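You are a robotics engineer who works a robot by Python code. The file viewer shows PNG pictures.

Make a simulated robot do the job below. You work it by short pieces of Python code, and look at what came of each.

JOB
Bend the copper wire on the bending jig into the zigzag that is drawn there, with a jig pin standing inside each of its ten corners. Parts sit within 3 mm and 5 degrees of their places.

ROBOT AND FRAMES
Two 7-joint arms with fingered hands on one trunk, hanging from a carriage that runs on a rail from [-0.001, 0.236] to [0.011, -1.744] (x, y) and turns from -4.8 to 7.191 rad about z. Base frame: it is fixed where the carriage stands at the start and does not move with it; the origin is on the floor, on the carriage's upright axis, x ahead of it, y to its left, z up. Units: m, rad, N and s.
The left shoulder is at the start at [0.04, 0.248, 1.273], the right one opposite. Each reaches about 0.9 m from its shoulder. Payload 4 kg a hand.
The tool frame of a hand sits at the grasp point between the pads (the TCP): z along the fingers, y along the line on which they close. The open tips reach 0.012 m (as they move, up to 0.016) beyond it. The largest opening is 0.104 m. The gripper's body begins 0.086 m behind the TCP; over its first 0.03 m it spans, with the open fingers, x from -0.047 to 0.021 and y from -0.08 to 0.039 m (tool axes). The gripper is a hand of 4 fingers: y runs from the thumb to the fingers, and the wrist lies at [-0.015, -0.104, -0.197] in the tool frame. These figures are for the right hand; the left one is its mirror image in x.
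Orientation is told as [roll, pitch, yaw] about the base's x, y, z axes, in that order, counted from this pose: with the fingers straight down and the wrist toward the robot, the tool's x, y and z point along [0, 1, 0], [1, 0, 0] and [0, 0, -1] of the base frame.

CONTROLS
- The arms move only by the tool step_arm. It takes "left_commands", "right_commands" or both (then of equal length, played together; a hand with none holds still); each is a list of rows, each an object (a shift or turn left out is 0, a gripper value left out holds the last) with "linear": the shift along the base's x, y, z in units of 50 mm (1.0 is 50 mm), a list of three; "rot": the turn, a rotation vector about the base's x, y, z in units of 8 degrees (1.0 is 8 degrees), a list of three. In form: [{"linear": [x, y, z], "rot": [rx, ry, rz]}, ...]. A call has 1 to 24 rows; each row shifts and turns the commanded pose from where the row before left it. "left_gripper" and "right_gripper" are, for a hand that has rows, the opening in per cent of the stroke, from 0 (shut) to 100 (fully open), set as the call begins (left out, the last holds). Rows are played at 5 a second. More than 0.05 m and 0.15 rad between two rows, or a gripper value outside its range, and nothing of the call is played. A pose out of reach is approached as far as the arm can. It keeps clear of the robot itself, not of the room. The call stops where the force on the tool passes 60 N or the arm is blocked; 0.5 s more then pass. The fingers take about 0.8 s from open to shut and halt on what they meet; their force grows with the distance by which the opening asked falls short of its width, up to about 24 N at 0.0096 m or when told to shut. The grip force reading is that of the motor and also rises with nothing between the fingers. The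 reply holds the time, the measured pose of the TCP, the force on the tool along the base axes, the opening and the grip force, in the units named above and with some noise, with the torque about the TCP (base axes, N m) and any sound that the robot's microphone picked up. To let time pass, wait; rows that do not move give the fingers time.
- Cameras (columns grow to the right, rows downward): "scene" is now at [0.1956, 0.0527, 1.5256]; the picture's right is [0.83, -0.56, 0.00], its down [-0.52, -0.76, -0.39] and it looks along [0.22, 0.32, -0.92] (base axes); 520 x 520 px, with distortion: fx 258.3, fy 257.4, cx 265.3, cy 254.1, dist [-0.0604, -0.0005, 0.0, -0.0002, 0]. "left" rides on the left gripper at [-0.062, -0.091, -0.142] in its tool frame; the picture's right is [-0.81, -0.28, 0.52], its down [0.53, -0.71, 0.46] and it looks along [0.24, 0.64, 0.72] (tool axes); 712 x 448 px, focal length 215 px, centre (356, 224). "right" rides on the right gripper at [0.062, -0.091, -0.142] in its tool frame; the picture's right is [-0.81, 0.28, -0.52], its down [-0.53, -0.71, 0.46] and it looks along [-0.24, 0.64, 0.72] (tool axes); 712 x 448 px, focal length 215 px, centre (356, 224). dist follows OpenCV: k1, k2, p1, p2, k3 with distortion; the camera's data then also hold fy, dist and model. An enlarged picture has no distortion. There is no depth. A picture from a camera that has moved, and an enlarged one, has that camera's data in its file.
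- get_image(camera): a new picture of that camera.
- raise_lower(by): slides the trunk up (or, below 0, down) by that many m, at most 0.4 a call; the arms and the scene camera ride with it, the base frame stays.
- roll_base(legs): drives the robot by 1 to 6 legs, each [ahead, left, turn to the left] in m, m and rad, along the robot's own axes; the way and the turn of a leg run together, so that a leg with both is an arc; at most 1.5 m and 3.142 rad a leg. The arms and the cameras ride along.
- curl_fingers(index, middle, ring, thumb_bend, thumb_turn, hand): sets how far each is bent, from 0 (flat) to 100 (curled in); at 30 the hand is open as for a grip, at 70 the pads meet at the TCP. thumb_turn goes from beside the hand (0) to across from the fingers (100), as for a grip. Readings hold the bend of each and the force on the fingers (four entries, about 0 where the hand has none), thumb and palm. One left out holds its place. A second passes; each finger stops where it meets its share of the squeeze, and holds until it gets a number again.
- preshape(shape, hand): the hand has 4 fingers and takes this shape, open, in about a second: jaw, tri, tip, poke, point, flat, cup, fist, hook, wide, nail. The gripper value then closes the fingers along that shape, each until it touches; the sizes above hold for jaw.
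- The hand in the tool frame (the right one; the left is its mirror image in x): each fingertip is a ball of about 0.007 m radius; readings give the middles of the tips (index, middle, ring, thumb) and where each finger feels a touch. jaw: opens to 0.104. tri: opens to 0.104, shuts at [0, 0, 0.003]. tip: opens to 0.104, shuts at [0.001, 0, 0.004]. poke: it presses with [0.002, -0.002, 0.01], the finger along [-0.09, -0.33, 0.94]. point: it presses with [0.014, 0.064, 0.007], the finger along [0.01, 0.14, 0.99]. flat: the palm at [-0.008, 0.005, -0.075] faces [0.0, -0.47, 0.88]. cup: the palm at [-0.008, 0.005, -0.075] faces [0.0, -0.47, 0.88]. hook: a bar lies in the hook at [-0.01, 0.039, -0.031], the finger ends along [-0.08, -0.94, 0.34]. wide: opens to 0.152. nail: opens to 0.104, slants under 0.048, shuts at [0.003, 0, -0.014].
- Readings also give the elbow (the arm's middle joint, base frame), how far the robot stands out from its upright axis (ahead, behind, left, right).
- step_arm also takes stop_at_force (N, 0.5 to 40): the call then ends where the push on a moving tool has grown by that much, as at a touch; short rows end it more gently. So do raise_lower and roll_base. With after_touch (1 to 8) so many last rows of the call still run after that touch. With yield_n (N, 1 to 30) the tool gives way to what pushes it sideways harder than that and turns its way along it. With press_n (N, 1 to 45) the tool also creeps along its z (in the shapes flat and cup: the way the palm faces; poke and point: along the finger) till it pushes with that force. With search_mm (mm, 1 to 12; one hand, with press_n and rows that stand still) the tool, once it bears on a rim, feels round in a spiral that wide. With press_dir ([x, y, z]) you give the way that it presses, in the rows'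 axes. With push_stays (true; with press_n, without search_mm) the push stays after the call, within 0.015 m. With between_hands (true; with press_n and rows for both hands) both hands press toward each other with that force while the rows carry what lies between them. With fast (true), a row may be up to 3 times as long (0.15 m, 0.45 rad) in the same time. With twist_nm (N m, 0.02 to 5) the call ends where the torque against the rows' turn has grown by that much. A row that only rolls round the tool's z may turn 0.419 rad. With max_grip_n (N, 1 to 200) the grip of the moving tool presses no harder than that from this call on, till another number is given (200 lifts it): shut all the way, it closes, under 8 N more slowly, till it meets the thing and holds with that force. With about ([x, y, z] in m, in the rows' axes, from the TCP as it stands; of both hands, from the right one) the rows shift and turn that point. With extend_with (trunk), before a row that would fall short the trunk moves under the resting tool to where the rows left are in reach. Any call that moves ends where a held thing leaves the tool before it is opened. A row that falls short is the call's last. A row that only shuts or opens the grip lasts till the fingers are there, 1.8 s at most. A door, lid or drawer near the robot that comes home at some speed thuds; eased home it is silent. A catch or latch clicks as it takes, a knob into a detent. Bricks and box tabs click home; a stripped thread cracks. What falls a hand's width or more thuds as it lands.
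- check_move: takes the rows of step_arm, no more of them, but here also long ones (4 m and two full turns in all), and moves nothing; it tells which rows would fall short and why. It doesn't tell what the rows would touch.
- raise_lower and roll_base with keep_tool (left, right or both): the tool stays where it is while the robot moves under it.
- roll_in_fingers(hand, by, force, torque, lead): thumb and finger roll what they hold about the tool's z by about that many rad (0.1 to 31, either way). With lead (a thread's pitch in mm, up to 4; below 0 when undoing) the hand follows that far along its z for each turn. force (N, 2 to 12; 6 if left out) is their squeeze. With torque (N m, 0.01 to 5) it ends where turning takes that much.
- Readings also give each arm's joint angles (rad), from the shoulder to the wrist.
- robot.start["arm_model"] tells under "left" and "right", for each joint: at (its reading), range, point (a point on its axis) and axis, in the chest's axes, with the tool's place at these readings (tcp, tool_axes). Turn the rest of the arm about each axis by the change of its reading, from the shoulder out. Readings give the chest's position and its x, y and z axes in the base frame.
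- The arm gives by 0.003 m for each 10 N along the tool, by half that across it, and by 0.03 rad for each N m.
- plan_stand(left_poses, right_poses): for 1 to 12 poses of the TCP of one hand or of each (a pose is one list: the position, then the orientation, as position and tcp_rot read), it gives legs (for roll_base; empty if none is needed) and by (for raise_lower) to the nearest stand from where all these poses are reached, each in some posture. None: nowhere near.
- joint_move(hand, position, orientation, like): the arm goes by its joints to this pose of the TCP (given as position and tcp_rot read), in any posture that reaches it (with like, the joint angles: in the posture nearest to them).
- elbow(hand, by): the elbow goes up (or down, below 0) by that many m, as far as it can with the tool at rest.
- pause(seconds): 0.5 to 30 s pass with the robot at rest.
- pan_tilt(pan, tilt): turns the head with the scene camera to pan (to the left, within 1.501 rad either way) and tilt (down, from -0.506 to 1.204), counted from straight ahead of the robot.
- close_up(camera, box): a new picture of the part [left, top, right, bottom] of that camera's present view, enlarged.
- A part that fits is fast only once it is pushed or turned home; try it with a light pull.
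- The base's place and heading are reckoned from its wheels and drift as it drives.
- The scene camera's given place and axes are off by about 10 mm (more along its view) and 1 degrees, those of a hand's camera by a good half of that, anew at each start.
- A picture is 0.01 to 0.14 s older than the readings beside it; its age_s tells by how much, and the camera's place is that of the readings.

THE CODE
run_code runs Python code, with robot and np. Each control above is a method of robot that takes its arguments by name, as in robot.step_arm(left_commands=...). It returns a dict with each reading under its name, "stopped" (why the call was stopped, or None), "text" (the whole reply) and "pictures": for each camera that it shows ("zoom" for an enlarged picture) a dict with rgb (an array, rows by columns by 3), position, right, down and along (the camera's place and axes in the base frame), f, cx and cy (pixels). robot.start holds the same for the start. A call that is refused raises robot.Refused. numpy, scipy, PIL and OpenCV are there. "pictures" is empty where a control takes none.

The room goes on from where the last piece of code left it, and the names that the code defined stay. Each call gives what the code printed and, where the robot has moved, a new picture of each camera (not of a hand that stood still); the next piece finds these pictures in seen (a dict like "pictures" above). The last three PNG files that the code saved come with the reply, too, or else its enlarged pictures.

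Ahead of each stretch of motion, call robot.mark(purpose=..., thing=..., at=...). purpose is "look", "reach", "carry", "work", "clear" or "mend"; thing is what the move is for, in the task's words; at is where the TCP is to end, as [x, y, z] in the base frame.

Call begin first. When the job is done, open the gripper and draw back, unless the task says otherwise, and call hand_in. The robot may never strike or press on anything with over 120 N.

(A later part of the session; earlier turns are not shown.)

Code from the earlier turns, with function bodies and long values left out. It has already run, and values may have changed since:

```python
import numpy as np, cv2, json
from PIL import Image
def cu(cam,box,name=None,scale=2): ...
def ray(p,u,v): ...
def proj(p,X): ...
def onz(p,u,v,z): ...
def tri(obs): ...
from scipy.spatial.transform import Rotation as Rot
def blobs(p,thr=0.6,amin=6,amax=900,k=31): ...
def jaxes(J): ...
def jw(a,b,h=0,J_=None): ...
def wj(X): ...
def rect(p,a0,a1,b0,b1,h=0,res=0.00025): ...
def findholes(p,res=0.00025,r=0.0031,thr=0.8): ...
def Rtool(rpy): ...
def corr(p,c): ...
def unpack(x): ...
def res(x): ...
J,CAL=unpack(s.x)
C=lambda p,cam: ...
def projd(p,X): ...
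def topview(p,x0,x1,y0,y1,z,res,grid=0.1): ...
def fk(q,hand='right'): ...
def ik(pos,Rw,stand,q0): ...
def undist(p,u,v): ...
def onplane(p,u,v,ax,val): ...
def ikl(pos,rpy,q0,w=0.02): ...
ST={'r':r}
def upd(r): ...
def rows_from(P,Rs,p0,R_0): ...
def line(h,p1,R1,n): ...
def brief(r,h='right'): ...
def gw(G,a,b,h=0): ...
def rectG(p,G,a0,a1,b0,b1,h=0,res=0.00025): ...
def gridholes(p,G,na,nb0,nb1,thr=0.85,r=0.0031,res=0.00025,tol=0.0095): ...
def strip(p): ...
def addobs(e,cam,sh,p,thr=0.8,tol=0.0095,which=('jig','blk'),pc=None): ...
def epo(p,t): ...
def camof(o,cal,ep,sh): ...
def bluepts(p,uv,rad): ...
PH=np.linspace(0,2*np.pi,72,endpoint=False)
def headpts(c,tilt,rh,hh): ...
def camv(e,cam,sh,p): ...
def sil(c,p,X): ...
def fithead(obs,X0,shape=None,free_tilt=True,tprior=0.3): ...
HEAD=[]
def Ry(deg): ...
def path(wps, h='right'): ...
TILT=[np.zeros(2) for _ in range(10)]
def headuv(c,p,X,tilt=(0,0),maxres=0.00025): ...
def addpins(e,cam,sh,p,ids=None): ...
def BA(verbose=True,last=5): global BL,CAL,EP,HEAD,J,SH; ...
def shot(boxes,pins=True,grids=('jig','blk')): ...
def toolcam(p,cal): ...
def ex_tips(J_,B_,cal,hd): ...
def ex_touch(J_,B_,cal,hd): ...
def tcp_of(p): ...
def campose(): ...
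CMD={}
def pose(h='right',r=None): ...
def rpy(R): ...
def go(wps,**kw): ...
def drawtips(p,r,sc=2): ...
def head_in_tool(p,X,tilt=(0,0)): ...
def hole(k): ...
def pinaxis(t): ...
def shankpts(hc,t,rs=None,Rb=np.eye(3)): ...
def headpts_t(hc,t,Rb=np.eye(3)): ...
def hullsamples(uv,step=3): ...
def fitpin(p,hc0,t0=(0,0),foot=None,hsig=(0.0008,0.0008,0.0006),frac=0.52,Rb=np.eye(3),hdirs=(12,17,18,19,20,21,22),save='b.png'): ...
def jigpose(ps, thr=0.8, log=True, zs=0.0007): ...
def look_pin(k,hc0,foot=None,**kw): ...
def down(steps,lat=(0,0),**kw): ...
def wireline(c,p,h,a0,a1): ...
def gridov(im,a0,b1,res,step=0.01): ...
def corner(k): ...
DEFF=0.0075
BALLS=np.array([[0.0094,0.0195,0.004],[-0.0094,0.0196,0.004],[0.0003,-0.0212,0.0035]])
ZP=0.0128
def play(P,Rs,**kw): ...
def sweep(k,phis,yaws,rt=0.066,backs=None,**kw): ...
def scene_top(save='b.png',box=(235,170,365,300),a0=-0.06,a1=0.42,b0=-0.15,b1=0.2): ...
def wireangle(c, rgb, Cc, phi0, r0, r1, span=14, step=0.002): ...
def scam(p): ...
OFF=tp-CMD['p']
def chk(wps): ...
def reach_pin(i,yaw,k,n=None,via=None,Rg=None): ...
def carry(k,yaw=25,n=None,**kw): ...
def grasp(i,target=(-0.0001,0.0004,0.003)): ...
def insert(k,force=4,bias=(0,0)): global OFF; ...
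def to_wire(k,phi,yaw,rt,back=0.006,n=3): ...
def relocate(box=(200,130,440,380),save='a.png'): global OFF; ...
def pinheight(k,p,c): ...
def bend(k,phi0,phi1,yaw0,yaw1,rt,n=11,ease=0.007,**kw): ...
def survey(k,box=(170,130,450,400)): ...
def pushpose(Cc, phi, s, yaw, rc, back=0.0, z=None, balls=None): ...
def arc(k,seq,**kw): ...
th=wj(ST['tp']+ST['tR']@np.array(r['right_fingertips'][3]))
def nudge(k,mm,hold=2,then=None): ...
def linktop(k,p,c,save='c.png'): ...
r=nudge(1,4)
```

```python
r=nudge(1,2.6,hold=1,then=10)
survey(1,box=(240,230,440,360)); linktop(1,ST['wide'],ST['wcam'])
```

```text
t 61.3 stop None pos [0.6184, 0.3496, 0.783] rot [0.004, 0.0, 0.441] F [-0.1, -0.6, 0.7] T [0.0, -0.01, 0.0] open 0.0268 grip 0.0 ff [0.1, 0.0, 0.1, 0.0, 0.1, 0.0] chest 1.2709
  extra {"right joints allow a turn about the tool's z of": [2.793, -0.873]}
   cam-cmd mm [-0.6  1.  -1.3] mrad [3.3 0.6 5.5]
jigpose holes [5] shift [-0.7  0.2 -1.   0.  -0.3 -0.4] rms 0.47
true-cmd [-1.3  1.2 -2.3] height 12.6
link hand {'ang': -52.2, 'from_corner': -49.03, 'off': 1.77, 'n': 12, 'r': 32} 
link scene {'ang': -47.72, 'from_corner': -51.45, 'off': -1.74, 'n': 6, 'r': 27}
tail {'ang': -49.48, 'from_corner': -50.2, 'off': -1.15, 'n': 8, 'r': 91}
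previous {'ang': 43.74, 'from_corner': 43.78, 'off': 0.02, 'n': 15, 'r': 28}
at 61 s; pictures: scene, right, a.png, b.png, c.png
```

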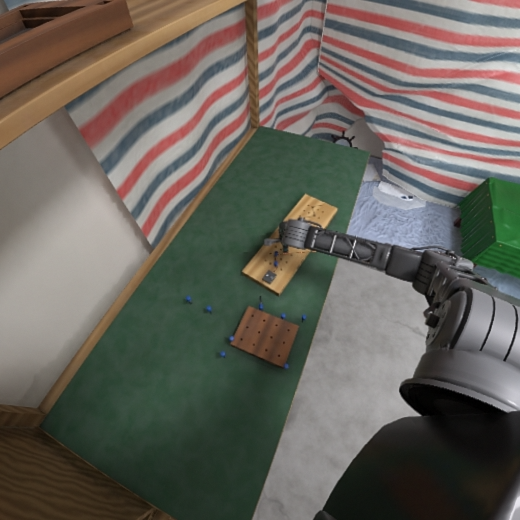

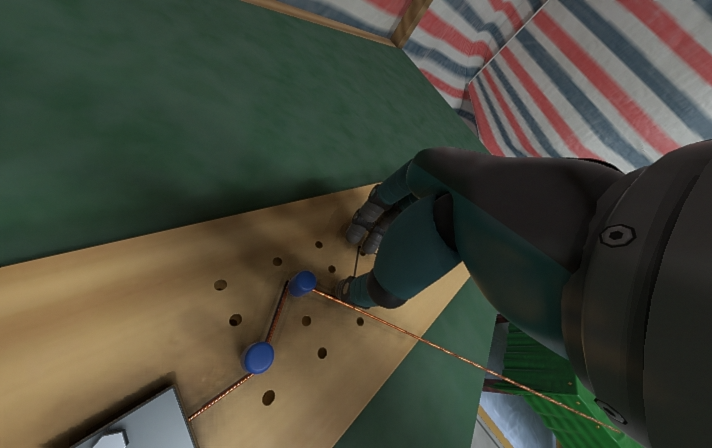

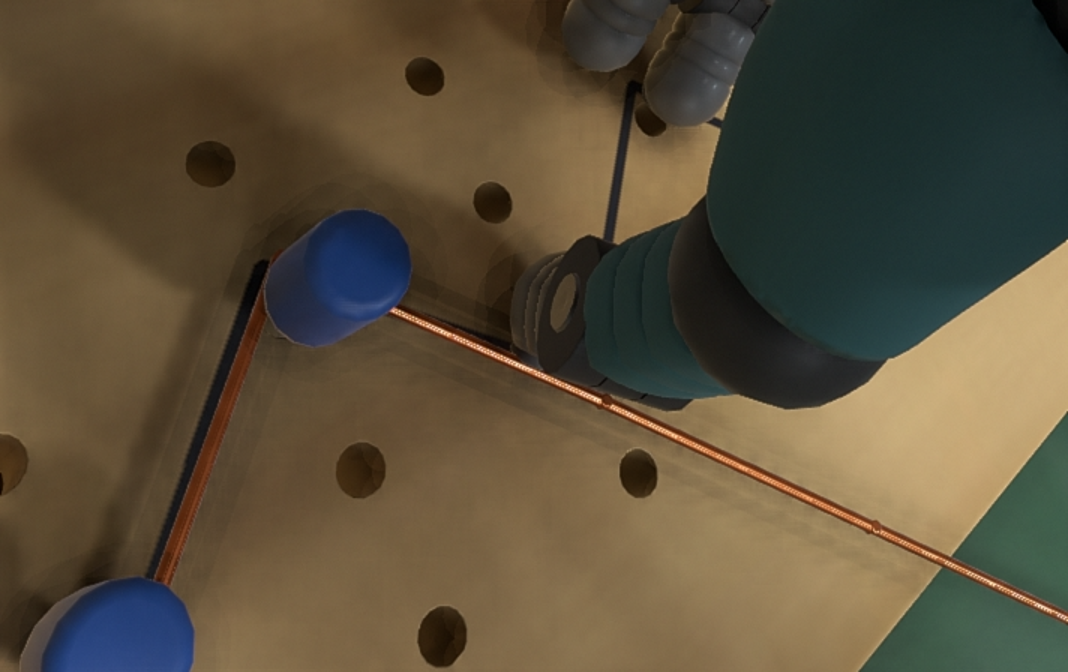

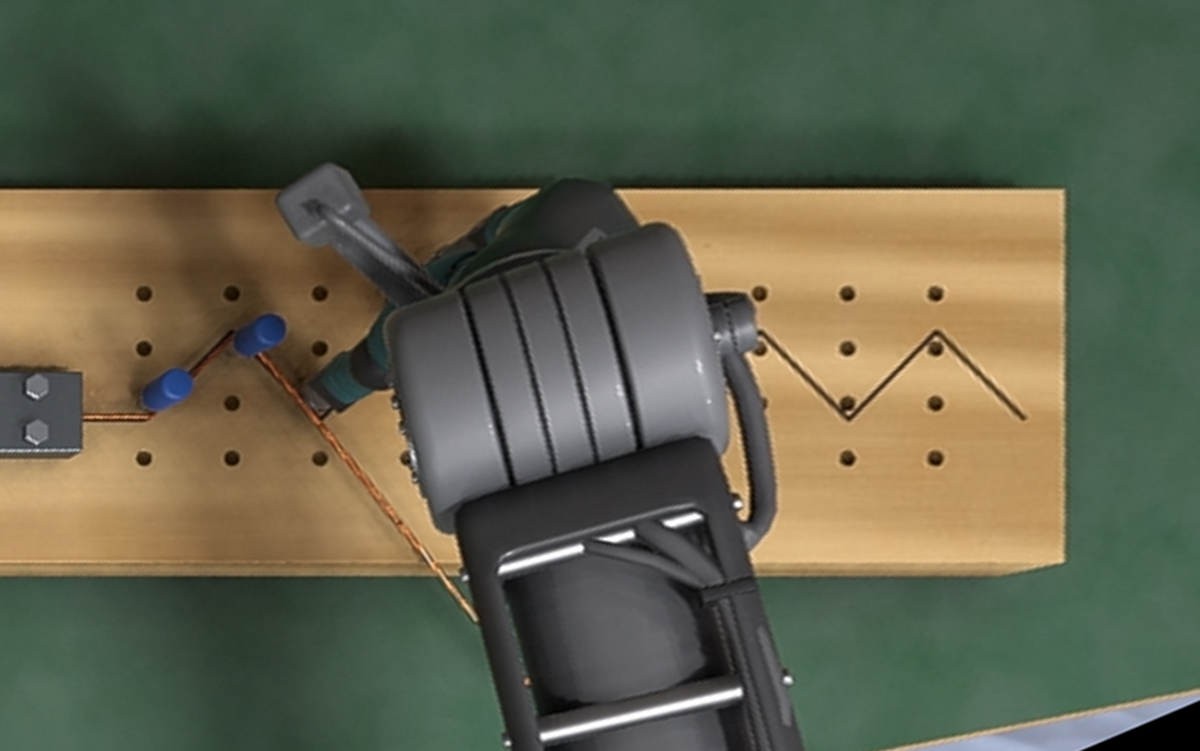

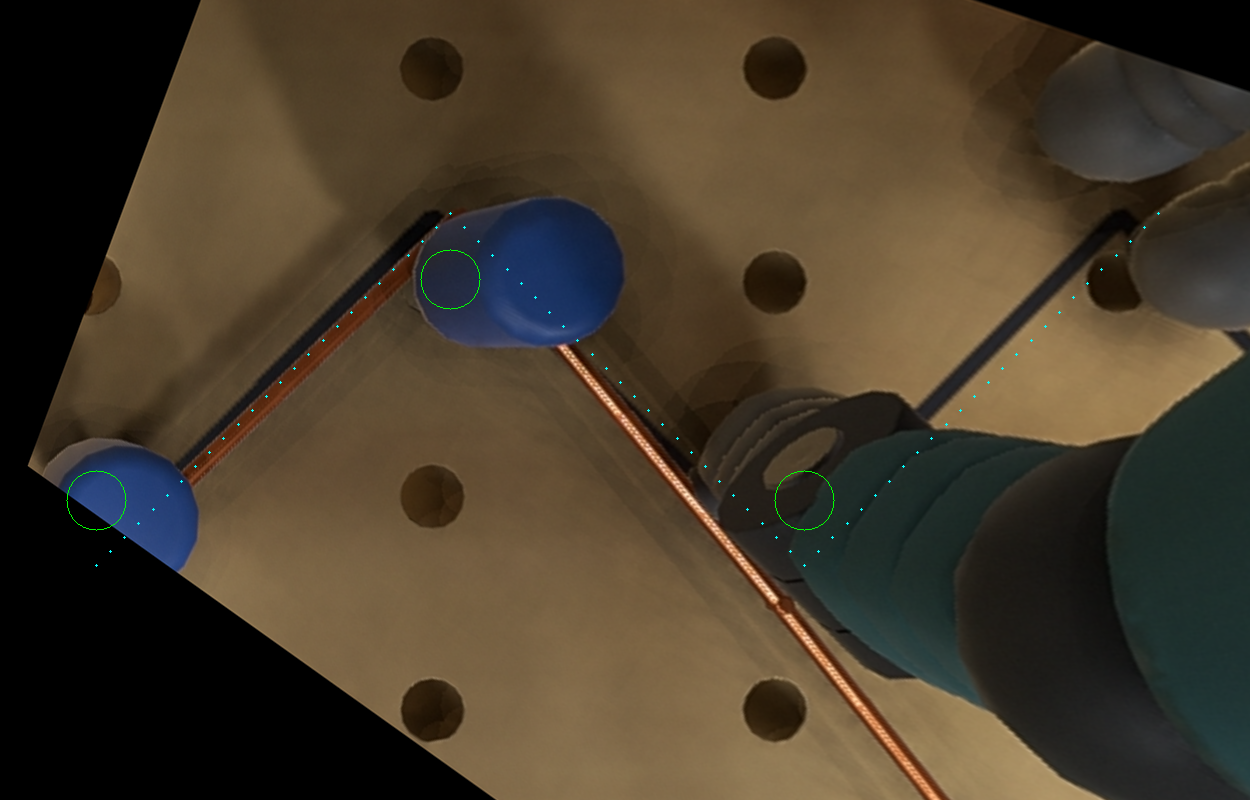

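```python
OFF=np.array([-0.0003,0.0,-0.0026])
r=reach_pin(8,25,2)
```

```text
t 64.6 stop None pos [0.3874, 0.1979, 0.7863] rot [0.004, 0.0, 0.441] F [-0.4, 0.3, -0.6] T [0.01, 0.0, -0.02] open 0.0323 grip 0.0 ff [0.0, 0.1, 0.0, 0.0, 0.0, 0.0] chest 1.2714
  extra {"right joints allow a turn about the tool's z of": [1.222, -0.873]}
   cam-cmd mm [-2.1  0.9 -0.8] mrad [ 3.5 -0.   2.5] read-cmd [ 0.  -0.9 -1.8]
head in tool [array([-0.5,  1.3,  5.3]), array([-0.4,  1.1,  5.1]), array([386.7, 199.8, 782. ])]
at 65 s; pictures: scene, right, a.png
```

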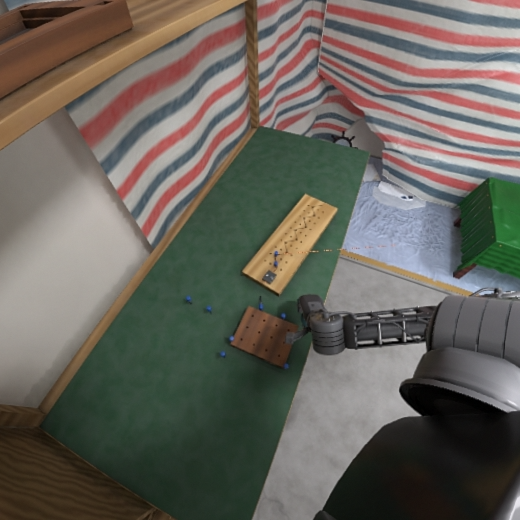

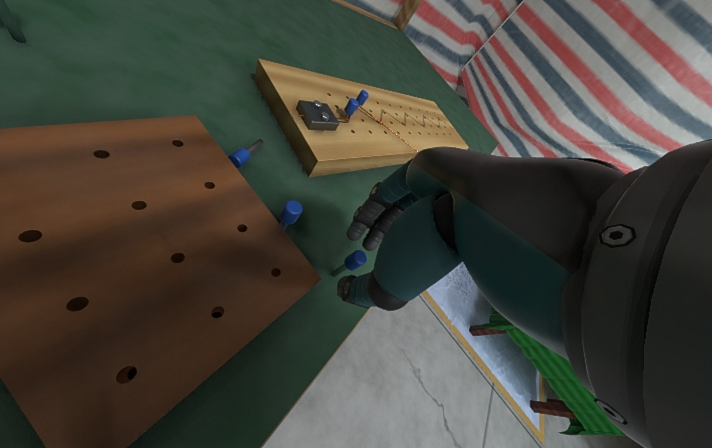

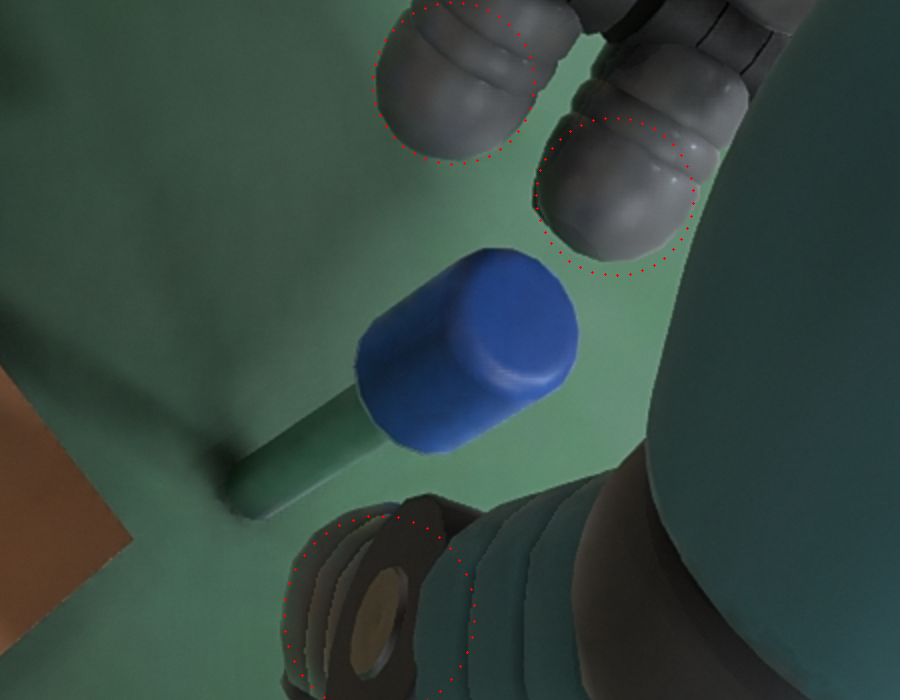

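```python
OFF=np.array([-0.0009,0.0006,-0.0020])
if grasp(8): e=carry(2)
```

```text
t 66.0 stop None pos [0.3895, 0.1982, 0.7862] rot [0.004, -0.002, 0.441] F [0.9, -1.4, -0.2] T [0.03, -0.01, -0.01] open 0.0032 grip 7.5 ff [0.9, 1.0, 0.0, 0.0, 1.1, 0.1] chest 1.2714
  extra {'left_mean force': [0.22, -0.12, 0.12], 'right_mean force': [-0.01, -0.01, 0.05], 'right_touch': [[0.0062, 0.0036, 0.0041], [-0.0032, 0.0018, 0.0053], None, [0.0022, -0.0078, 0.0029]], "right joints allow a turn about the tool's z of": [1.222, -0.873]}
   cam-cmd mm [-0.7 -0.7 -0.4] mrad [ 3.2 -1.8  3.8] read-cmd [ 1.3 -0.6  0.3]
touch [[0.0062, 0.0036, 0.0041], [-0.0032, 0.0018, 0.0053], None, [0.0022, -0.0078, 0.0029]] ok True
t 69.3 stop None pos [0.5977, 0.3344, 0.8221] rot [0.002, 0.001, 0.439] F [0.2, -0.3, -0.1] T [0.01, 0.0, -0.01] open 0.0039 grip 7.7 ff [6.1, 2.1, 0.0, 0.0, 5.0, 0.1] chest 1.2715
  extra {'right_touch': [[0.0053, 0.0067, 0.004], [-0.0041, 0.0027, 0.004], None, [0.002, -0.0053, 0.0028]], "right joints allow a turn about the tool's z of": [1.222, -1.047]}
   cam-cmd mm [-0.6  1.1 -1.8] mrad [0.7 2.3 3.7] read-cmd [-0.4 -0.9 -2.7]
touch [[0.0053, 0.0067, 0.004], [-0.0041, 0.0027, 0.004], None, [0.002, -0.0053, 0.0028]]
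jigpose holes [6] shift [ 0.1 -0.6 -0.4  0.  -0.2 -0. ] rms 0.3
pin head [3.4  0.93 2.92] tilt [-3.4 -4.1] tip [ 1.04 -1.95 42.75] rs 2.73 rms 4.36
tip-hole world mm [-1.94  0.04  9.07] axis deg [-2.4 -4.8] true-cmd [-0.5  0.5 -2.2]
at 69 s; pictures: scene, right, b.png
```

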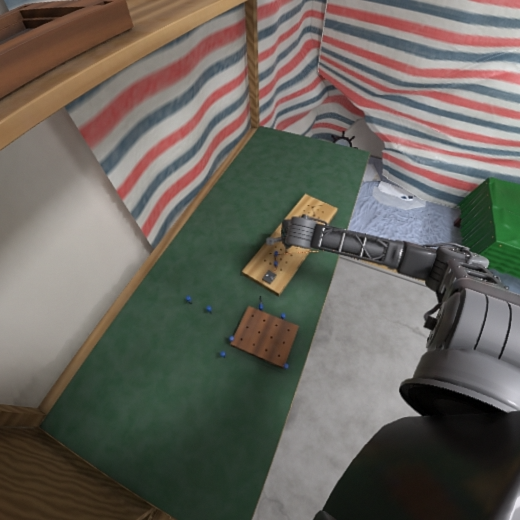

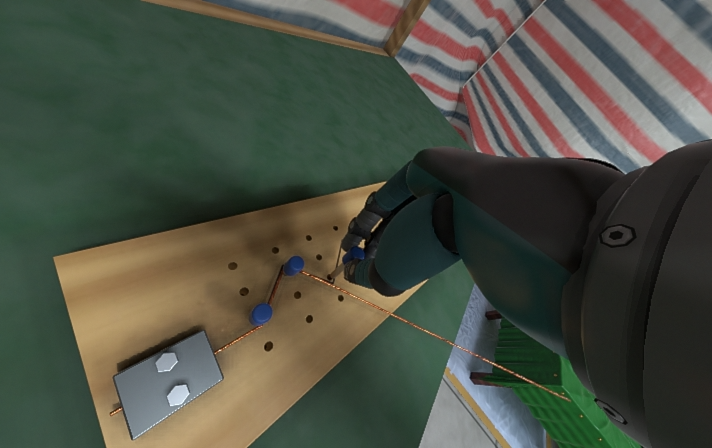

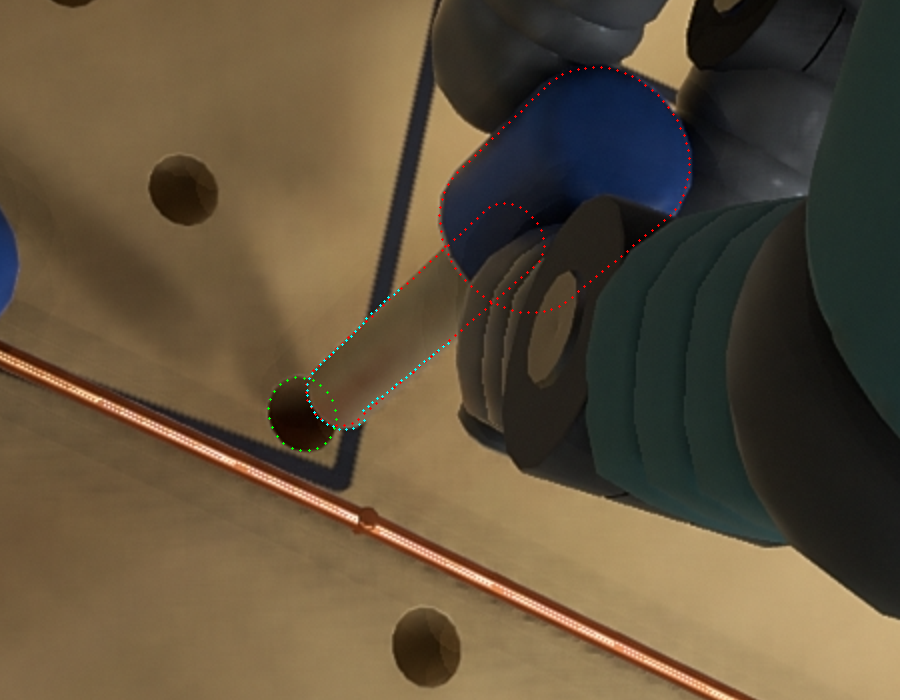

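```python
z=cu('right',[318,240,372,292]); im=z['rgb'].astype(np.float32); Image.fromarray(np.clip((im/im.mean()*110),0,255).astype(np.uint8)).resize((1424,896),Image.BICUBIC).save('a.png')
hc,axv,tip=fitpin(z,[0.002,0.001,0.003],t0=np.radians([-3,-3]),hsig=(0.002,0.002,0.001),hdirs=(10,11,12,13,14,15,16,17,18,19,20,21,22,23,0),frac=0.6)
```

```text
pin head [3.17 1.13 3.11] tilt [-3.7 -4. ] tip [ 0.62 -1.66 42.93] rs 2.97 rms 7.77
at 69 s; pictures: a.png, b.png
```

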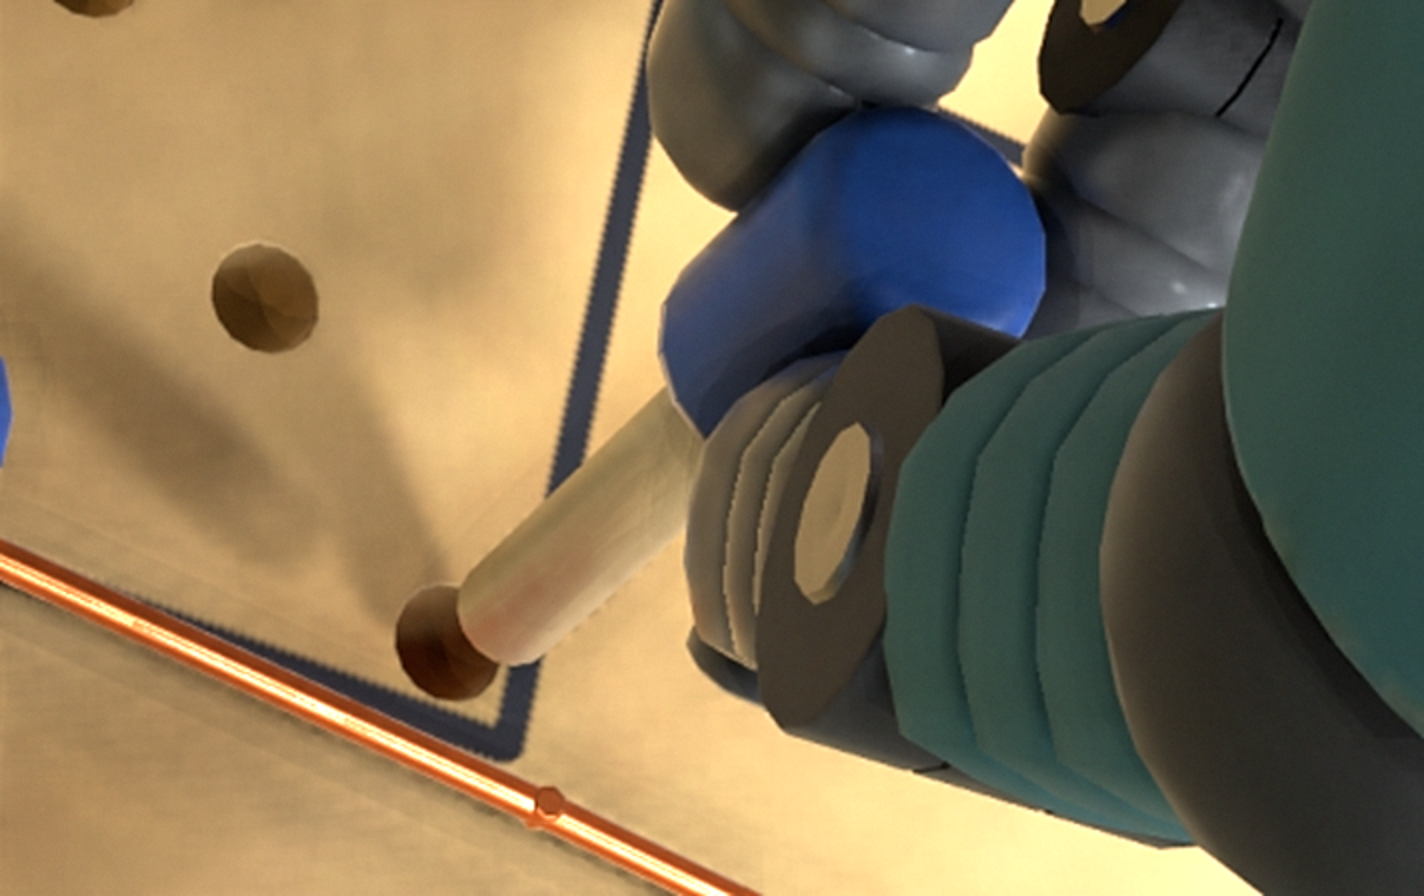

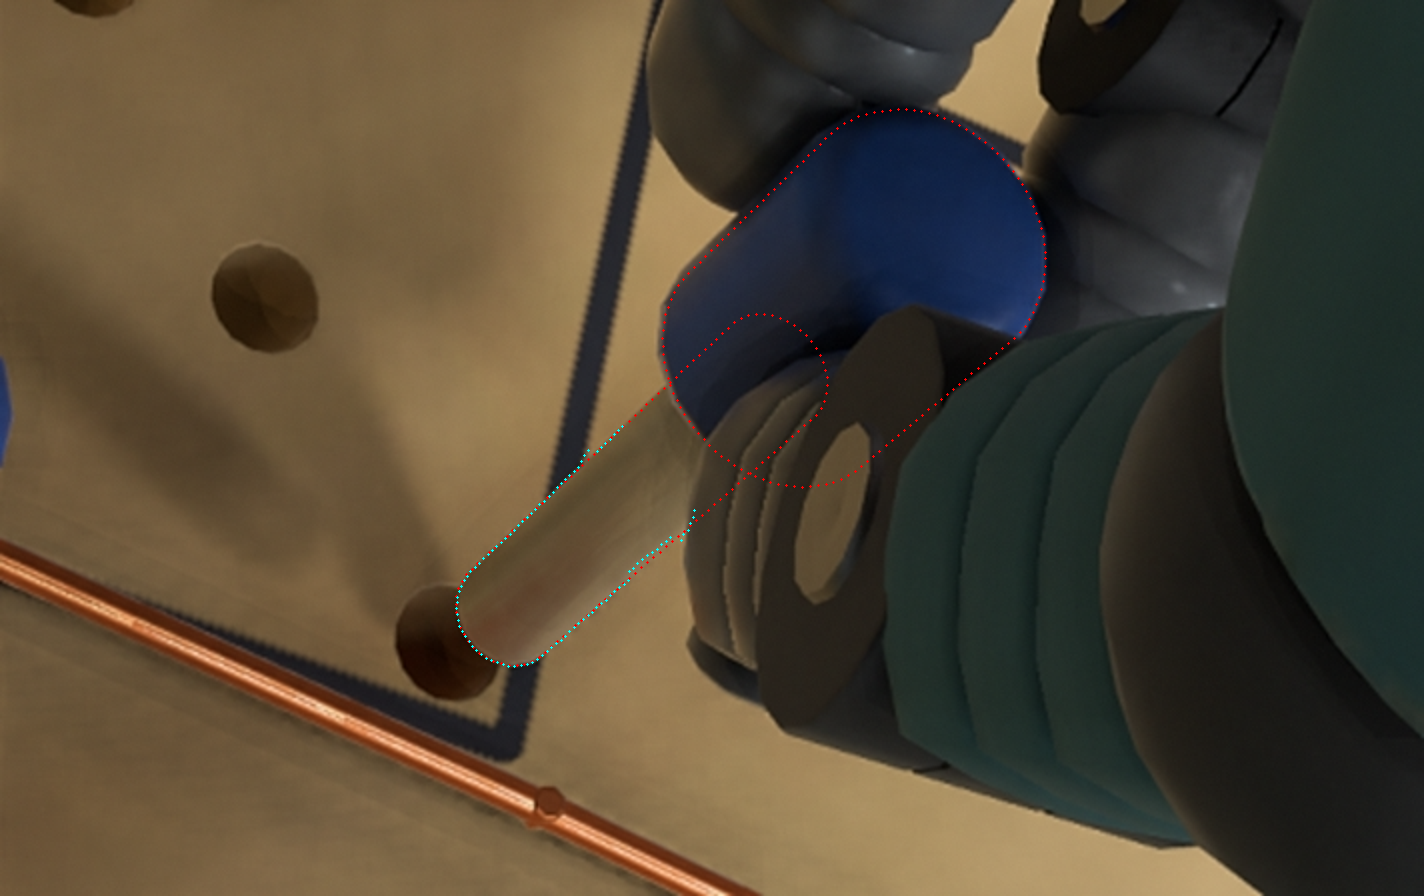

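```python
def look_pin(k,hc0,foot=None,t0=(0,0),**kw):
    ft=cu('right',[310,235,380,300]); wide=cu('right',[255,200,430,330])
    tp,tR,cams=jigpose([wide]); c=toolcam(ft,CAL['right'])
    kw.setdefault('hsig',(0.002,0.0015,0.0006))
    hc,axv,tip=fitpin(ft,hc0,foot=foot,t0=t0,save=None,**kw)
    out=ST['ov']; X=hole(k)+np.c_[0.0032*np.cos(PH),0.0032*np.sin(PH),0*PH][::3]
    for u,v in projd(c,(X-tp)@tR): cv2.circle(out,(int(2*u+1),int(2*v+1)),1,(0,255,0),-1)
    Image.fromarray(out[20:800,250:1200]).save('b.png')
    e=tp+tR@tip-hole(k)
    print('tip-hole world mm',np.round(e*1000,2),'axis deg',np.round(np.degrees(tR@axv)[:2],1),'true-cmd',np.round((tp-CMD['p'])*1000,1))
    ST.update(tp=tp,tR=tR,tip=tip,hc=hc,axv=axv,e=e,wide=wide,ft=ft,wcam=cams[0])
    return e
def align(k,h=0.003):
    global OFF
    tp,tR,tip,axv=ST['tp'],ST['tR'],ST['tip'],ST['axv']; rv=np.cross(tR@axv,[0,0,-1.]); dR=Rot.from_rotvec(rv).as_matrix()
    OFF=tp-CMD['p']; tg=hole(k)+[0,0,h]-dR@tR@tip-OFF; Rn=dR@CMD['R']
    go([(tg+[0,0,max(0.003,0.007-h)],Rn,2),(tg,Rn,1),(tg,Rn,1)])
    return look_pin(k,ST['hc'],t0=(axv[0],axv[1]))
ST.update(tip=tip,hc=hc,axv=axv)
e=align(2)
if np.linalg.norm(e[:2])<0.002: dep=insert(2)
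```

```text
t 70.3 stop None pos [0.5979, 0.3313, 0.8177] rot [0.062, -0.07, 0.438] F [-0.1, 0.5, -0.1] T [-0.01, 0.0, 0.01] open 0.0039 grip 7.0 ff [6.0, 2.1, 0.1, 0.1, 5.1, 0.0] chest 1.2715
  extra {'right_touch': [[0.0062, 0.0068, 0.0041], [-0.004, 0.0035, 0.004], None, [0.0012, -0.005, 0.0031]], "right joints allow a turn about the tool's z of": [1.396, -1.92]}
   cam-cmd mm [-0.2  1.1 -1.5] mrad [ 0.3 -0.4  5. ] read-cmd [-0.  -0.5 -1.1]
jigpose holes [7] shift [ 0.   0.1 -0.3 -0.3 -0.2 -0.2] rms 0.18
pin head [3.24 1.13 3.14] tilt [-3.7 -4. ] tip [ 0.65 -1.68 42.96] rs 2.98 rms 4.02
tip-hole world mm [0.42 0.68 3.36] axis deg [ 0.1 -0.1] true-cmd [-0.2  1.2 -1.8]
t 72.8 stop stopped in row 10 (right hand): the force on the tool changed by as much as was asked; the commanded pose now lies on the row's line, as far along as the tool got pos [0.5985, 0.331, 0.7913] rot [0.062, -0.07, 0.438] F [-0.2, 0.0, 0.2] T [-0.02, 0.0, 0.0] open 0.0039 grip 10.2 ff [7.9, 2.2, 0.1, 0.0, 8.2, 0.0] chest 1.2714
  extra {'right_touch': [[0.0068, 0.0062, 0.0039], [-0.0035, 0.0037, 0.0034], None, [0.0015, -0.0046, 0.0033]], "right joints allow a turn about the tool's z of": [3.142, -1.047], 'stopped in row 10 (right hand)': "the force on the tool changed by as much as was asked; the commanded pose now lies on the row's line, as far along as the tool got"}
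   cam-cmd mm [-0.4  1.7  6.1] mrad [ 0.3 -0.9  5. ]
depth mm 21.2 touch [[0.0068, 0.0062, 0.0039], [-0.0035, 0.0037, 0.0034], None, [0.0015, -0.0046, 0.0033]]
at 73 s; pictures: scene, right, b.png, a.png
```

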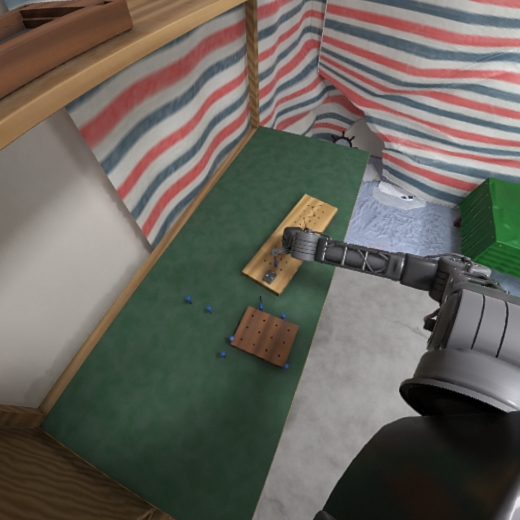

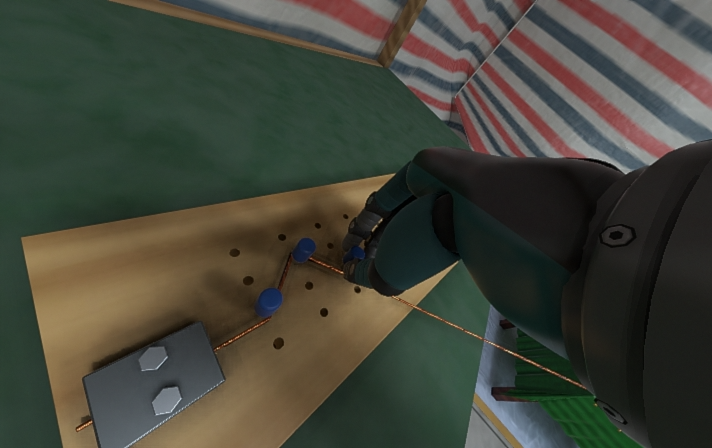

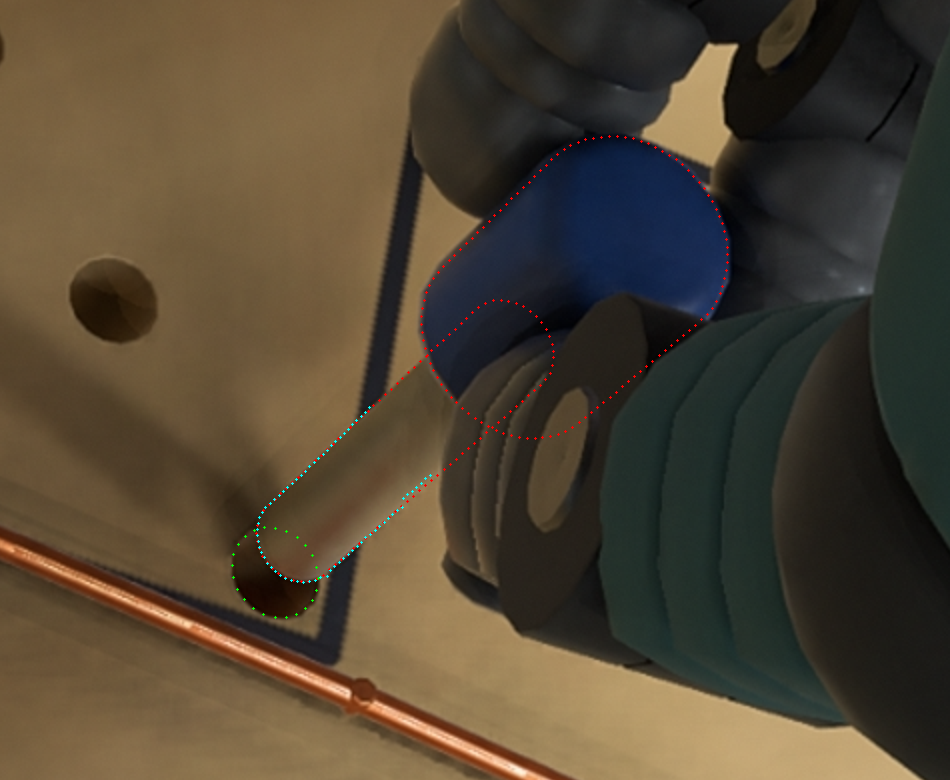

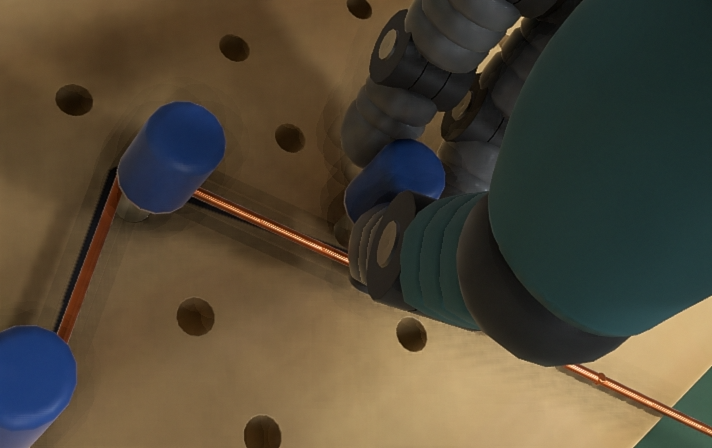

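```python
def survey(k,box=(215,200,435,370)):
    wide,c=relocate(box=box,save=None); s=1 if k%2==0 else -1
    print('link hand',wireangle(c,wide['rgb'],corner(k),46*s,0.008,0.048))
    if k>0: print('previous',wireangle(c,wide['rgb'],corner(k-1),-45*s,0.008,0.044))
    linktop(k,wide,c)
r=to_wire(2,-57,12,0.041,back=0.005)
wide,c=relocate(box=(200,170,440,380),save='a.png')
if abs(ST['tp'][2]-J['o'][2]-0.013)<0.003 and max(r['right_finger forces'])<3:
    r=bend(2,-55,51.5,12,55,0.041,n=10,ease=0.008); survey(2)
```

```text
t 76.0 stop None pos [0.5836, 0.2709, 0.7838] rot [-0.003, 0.001, 0.211] F [-0.1, 0.7, 0.0] T [0.01, -0.02, 0.03] open 0.0268 grip 0.1 ff [0.0, 0.0, 0.0, 0.0, 0.0, 0.1] chest 1.2716
  extra {"right joints allow a turn about the tool's z of": [3.142, -1.222]}
   cam-cmd mm [-0.2  0.1 -1.9] mrad [-2.6 -0.   0.8] read-cmd [ 0.4 -1.5 -1.6]
jigpose holes [10] shift [-0.6  0.1  0.1 -0.   0.2  0. ] rms 0.28
true-cmd [-0.9  0.2 -1.8] height 12.8
t 79.3 stop None pos [0.6352, 0.323, 0.7835] rot [0.0, -0.003, 0.958] F [0.1, -0.4, 0.2] T [-0.03, 0.02, 0.02] open 0.0268 grip 0.0 ff [0.0, 0.0, 0.0, 0.0, 0.1, 0.0] chest 1.2716
  extra {"right joints allow a turn about the tool's z of": [3.316, -0.349]}
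   cam-cmd mm [ 0.4  1.2 -1.8] mrad [ 4.7 -3.2 -3. ]
jigpose holes [7] shift [-0.5  1.5  0.3 -0.1 -0.3  1.4] rms 0.51
true-cmd [-0.1  2.6 -1.5] height 13.1
link hand {'ang': 51.06, 'from_corner': 50.8, 'off': -0.17, 'n': 10, 'r': 37}
previous {'ang': -43.78, 'from_corner': -43.22, 'off': 0.25, 'n': 17, 'r': 26}
at 79 s; pictures: scene, right, a.png, c.png
```

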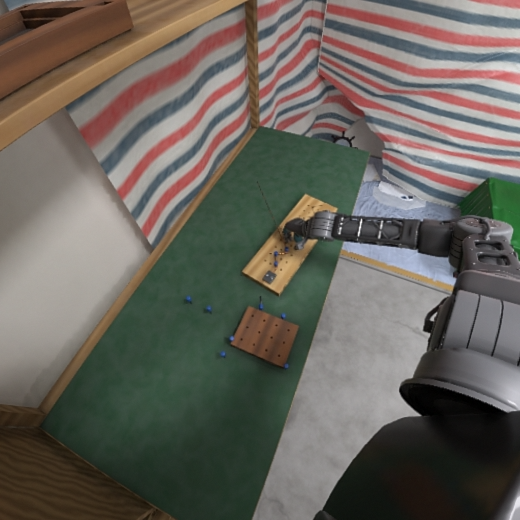

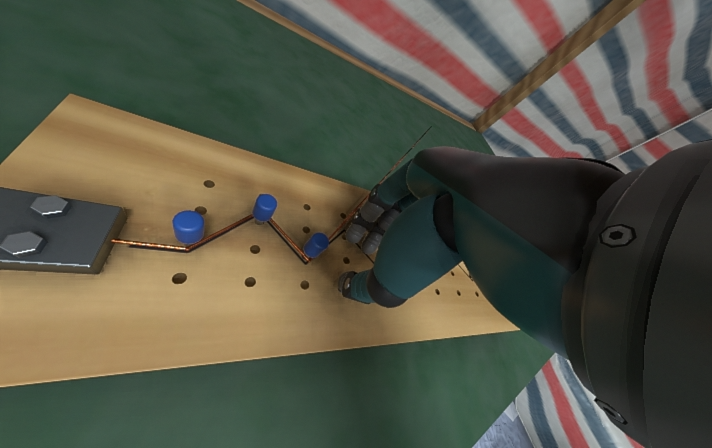

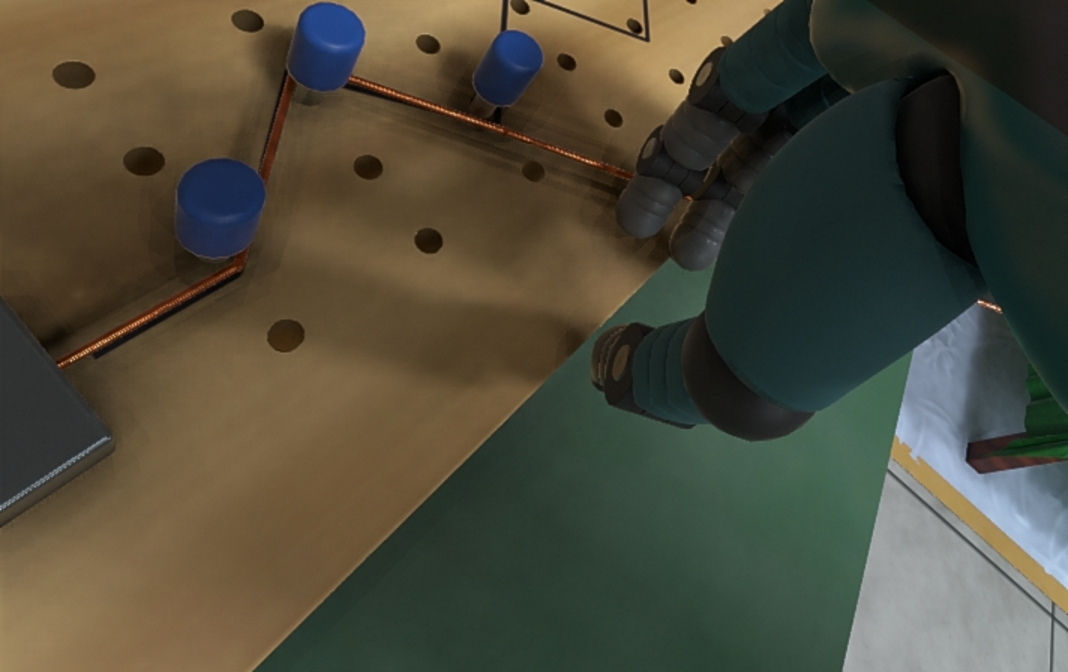

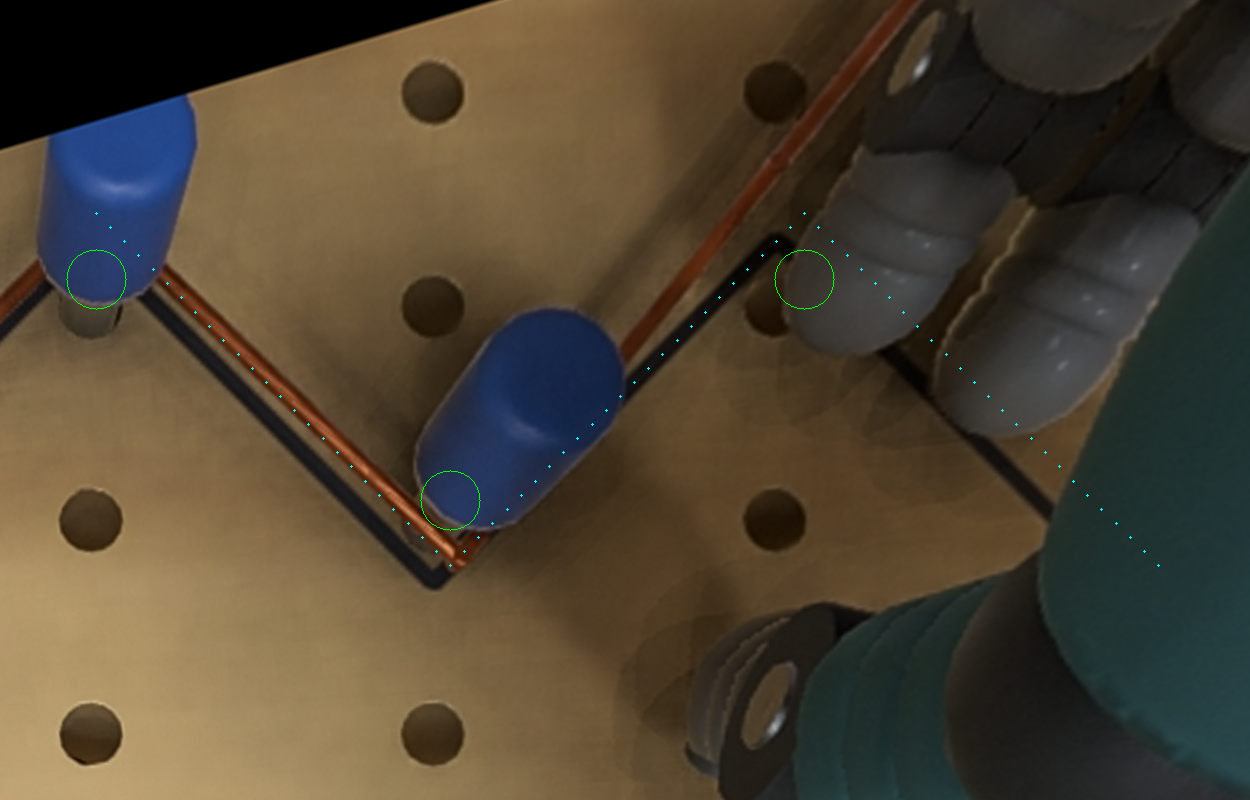

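```python
OFF=np.array([-0.0008,0.0004,-0.0020])
r=reach_pin(6,25,3)
```

```text
t 82.5 stop None pos [0.368, 0.2586, 0.7861] rot [-0.004, -0.002, 0.44] F [-0.3, 0.7, -0.1] T [0.03, -0.02, 0.01] open 0.0312 grip 0.0 ff [0.1, 0.0, 0.0, 0.0, 0.0, 0.0] chest 1.2726
  extra {"right joints allow a turn about the tool's z of": [1.222, -1.571]}
   cam-cmd mm [-2.2  1.8 -2. ] mrad [-2.1 -4.2  2.8] read-cmd [ 0.6 -0.1 -1.3]
head in tool [array([-0.4,  1.1,  3.5]), array([-1. ,  2. ,  4.9]), array([366.3, 260.6, 781.9])]
at 82 s; pictures: scene, right, a.png
```

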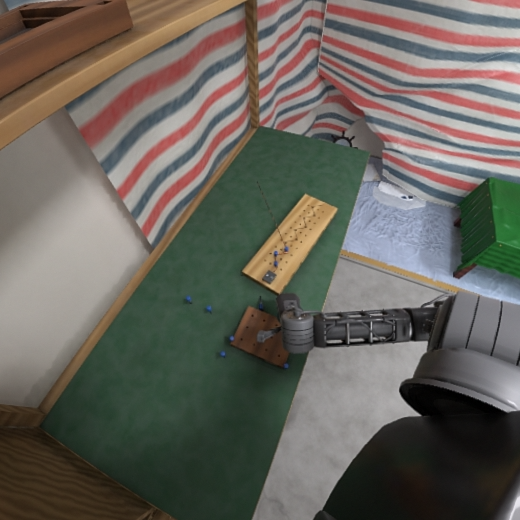

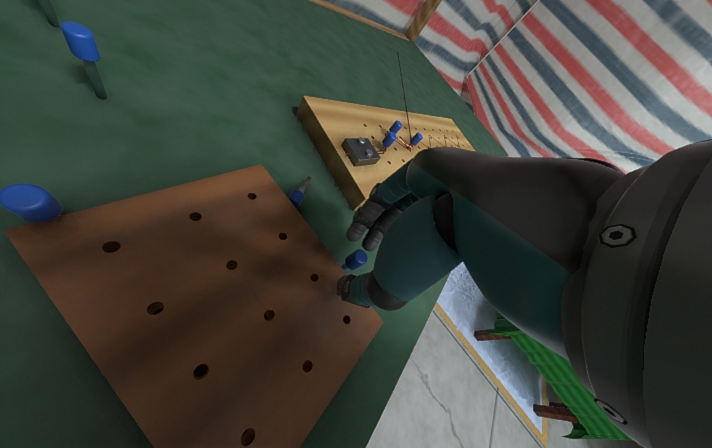

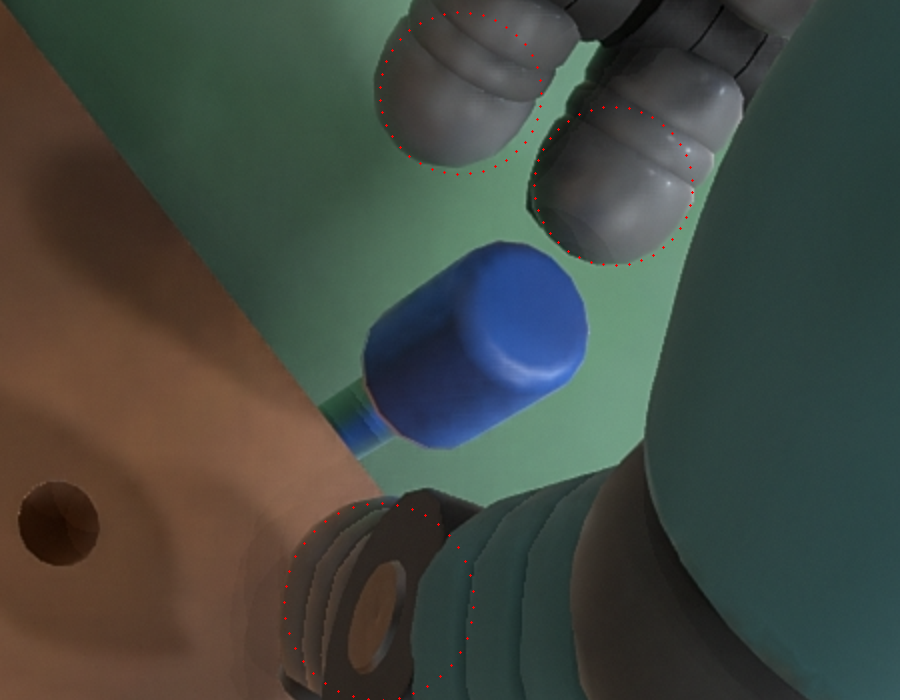

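```python
ft=cu('right',[305,215,395,305]); o=head_in_tool(ft,HEAD[6],TILT[6]); print([np.round(v*1000,1) for v in o],ft['age_s'],ft['position'])
r=upd(robot.pause(seconds=0.5)); brief(r)
ft=cu('right',[305,215,395,305]); o=head_in_tool(ft,HEAD[6],TILT[6]); print([np.round(v*1000,1) for v in o],ft['age_s'],ft['position']); ST['hit']=o
```

```text
[array([-0.4,  1.1,  3.5]), array([-1. ,  2. ,  4.9]), array([366.3, 260.6, 781.9])] 0.079 [0.2558 0.2782 0.9269]
t 83.0 stop None pos [0.368, 0.2585, 0.7862] rot [-0.004, -0.002, 0.44] F [-0.5, -0.1, 0.6] T [0.01, -0.01, 0.03] open 0.0312 grip 0.0 ff [0.0, 0.0, 0.1, 0.0, 0.0, 0.1] chest 1.2726
  extra {'left_mean force': [-0.27, 0.31, 0.41], 'right_mean force': [0.18, -0.09, -0.21]}
[array([-0. ,  0.9,  3.7]), array([-0.7,  1.9,  5.2]), array([366. , 260.7, 781.9])] 0.091 [0.2559 0.2781 0.9271]
at 83 s; pictures: scene, 202_zoom.png, 204_zoom.png
```

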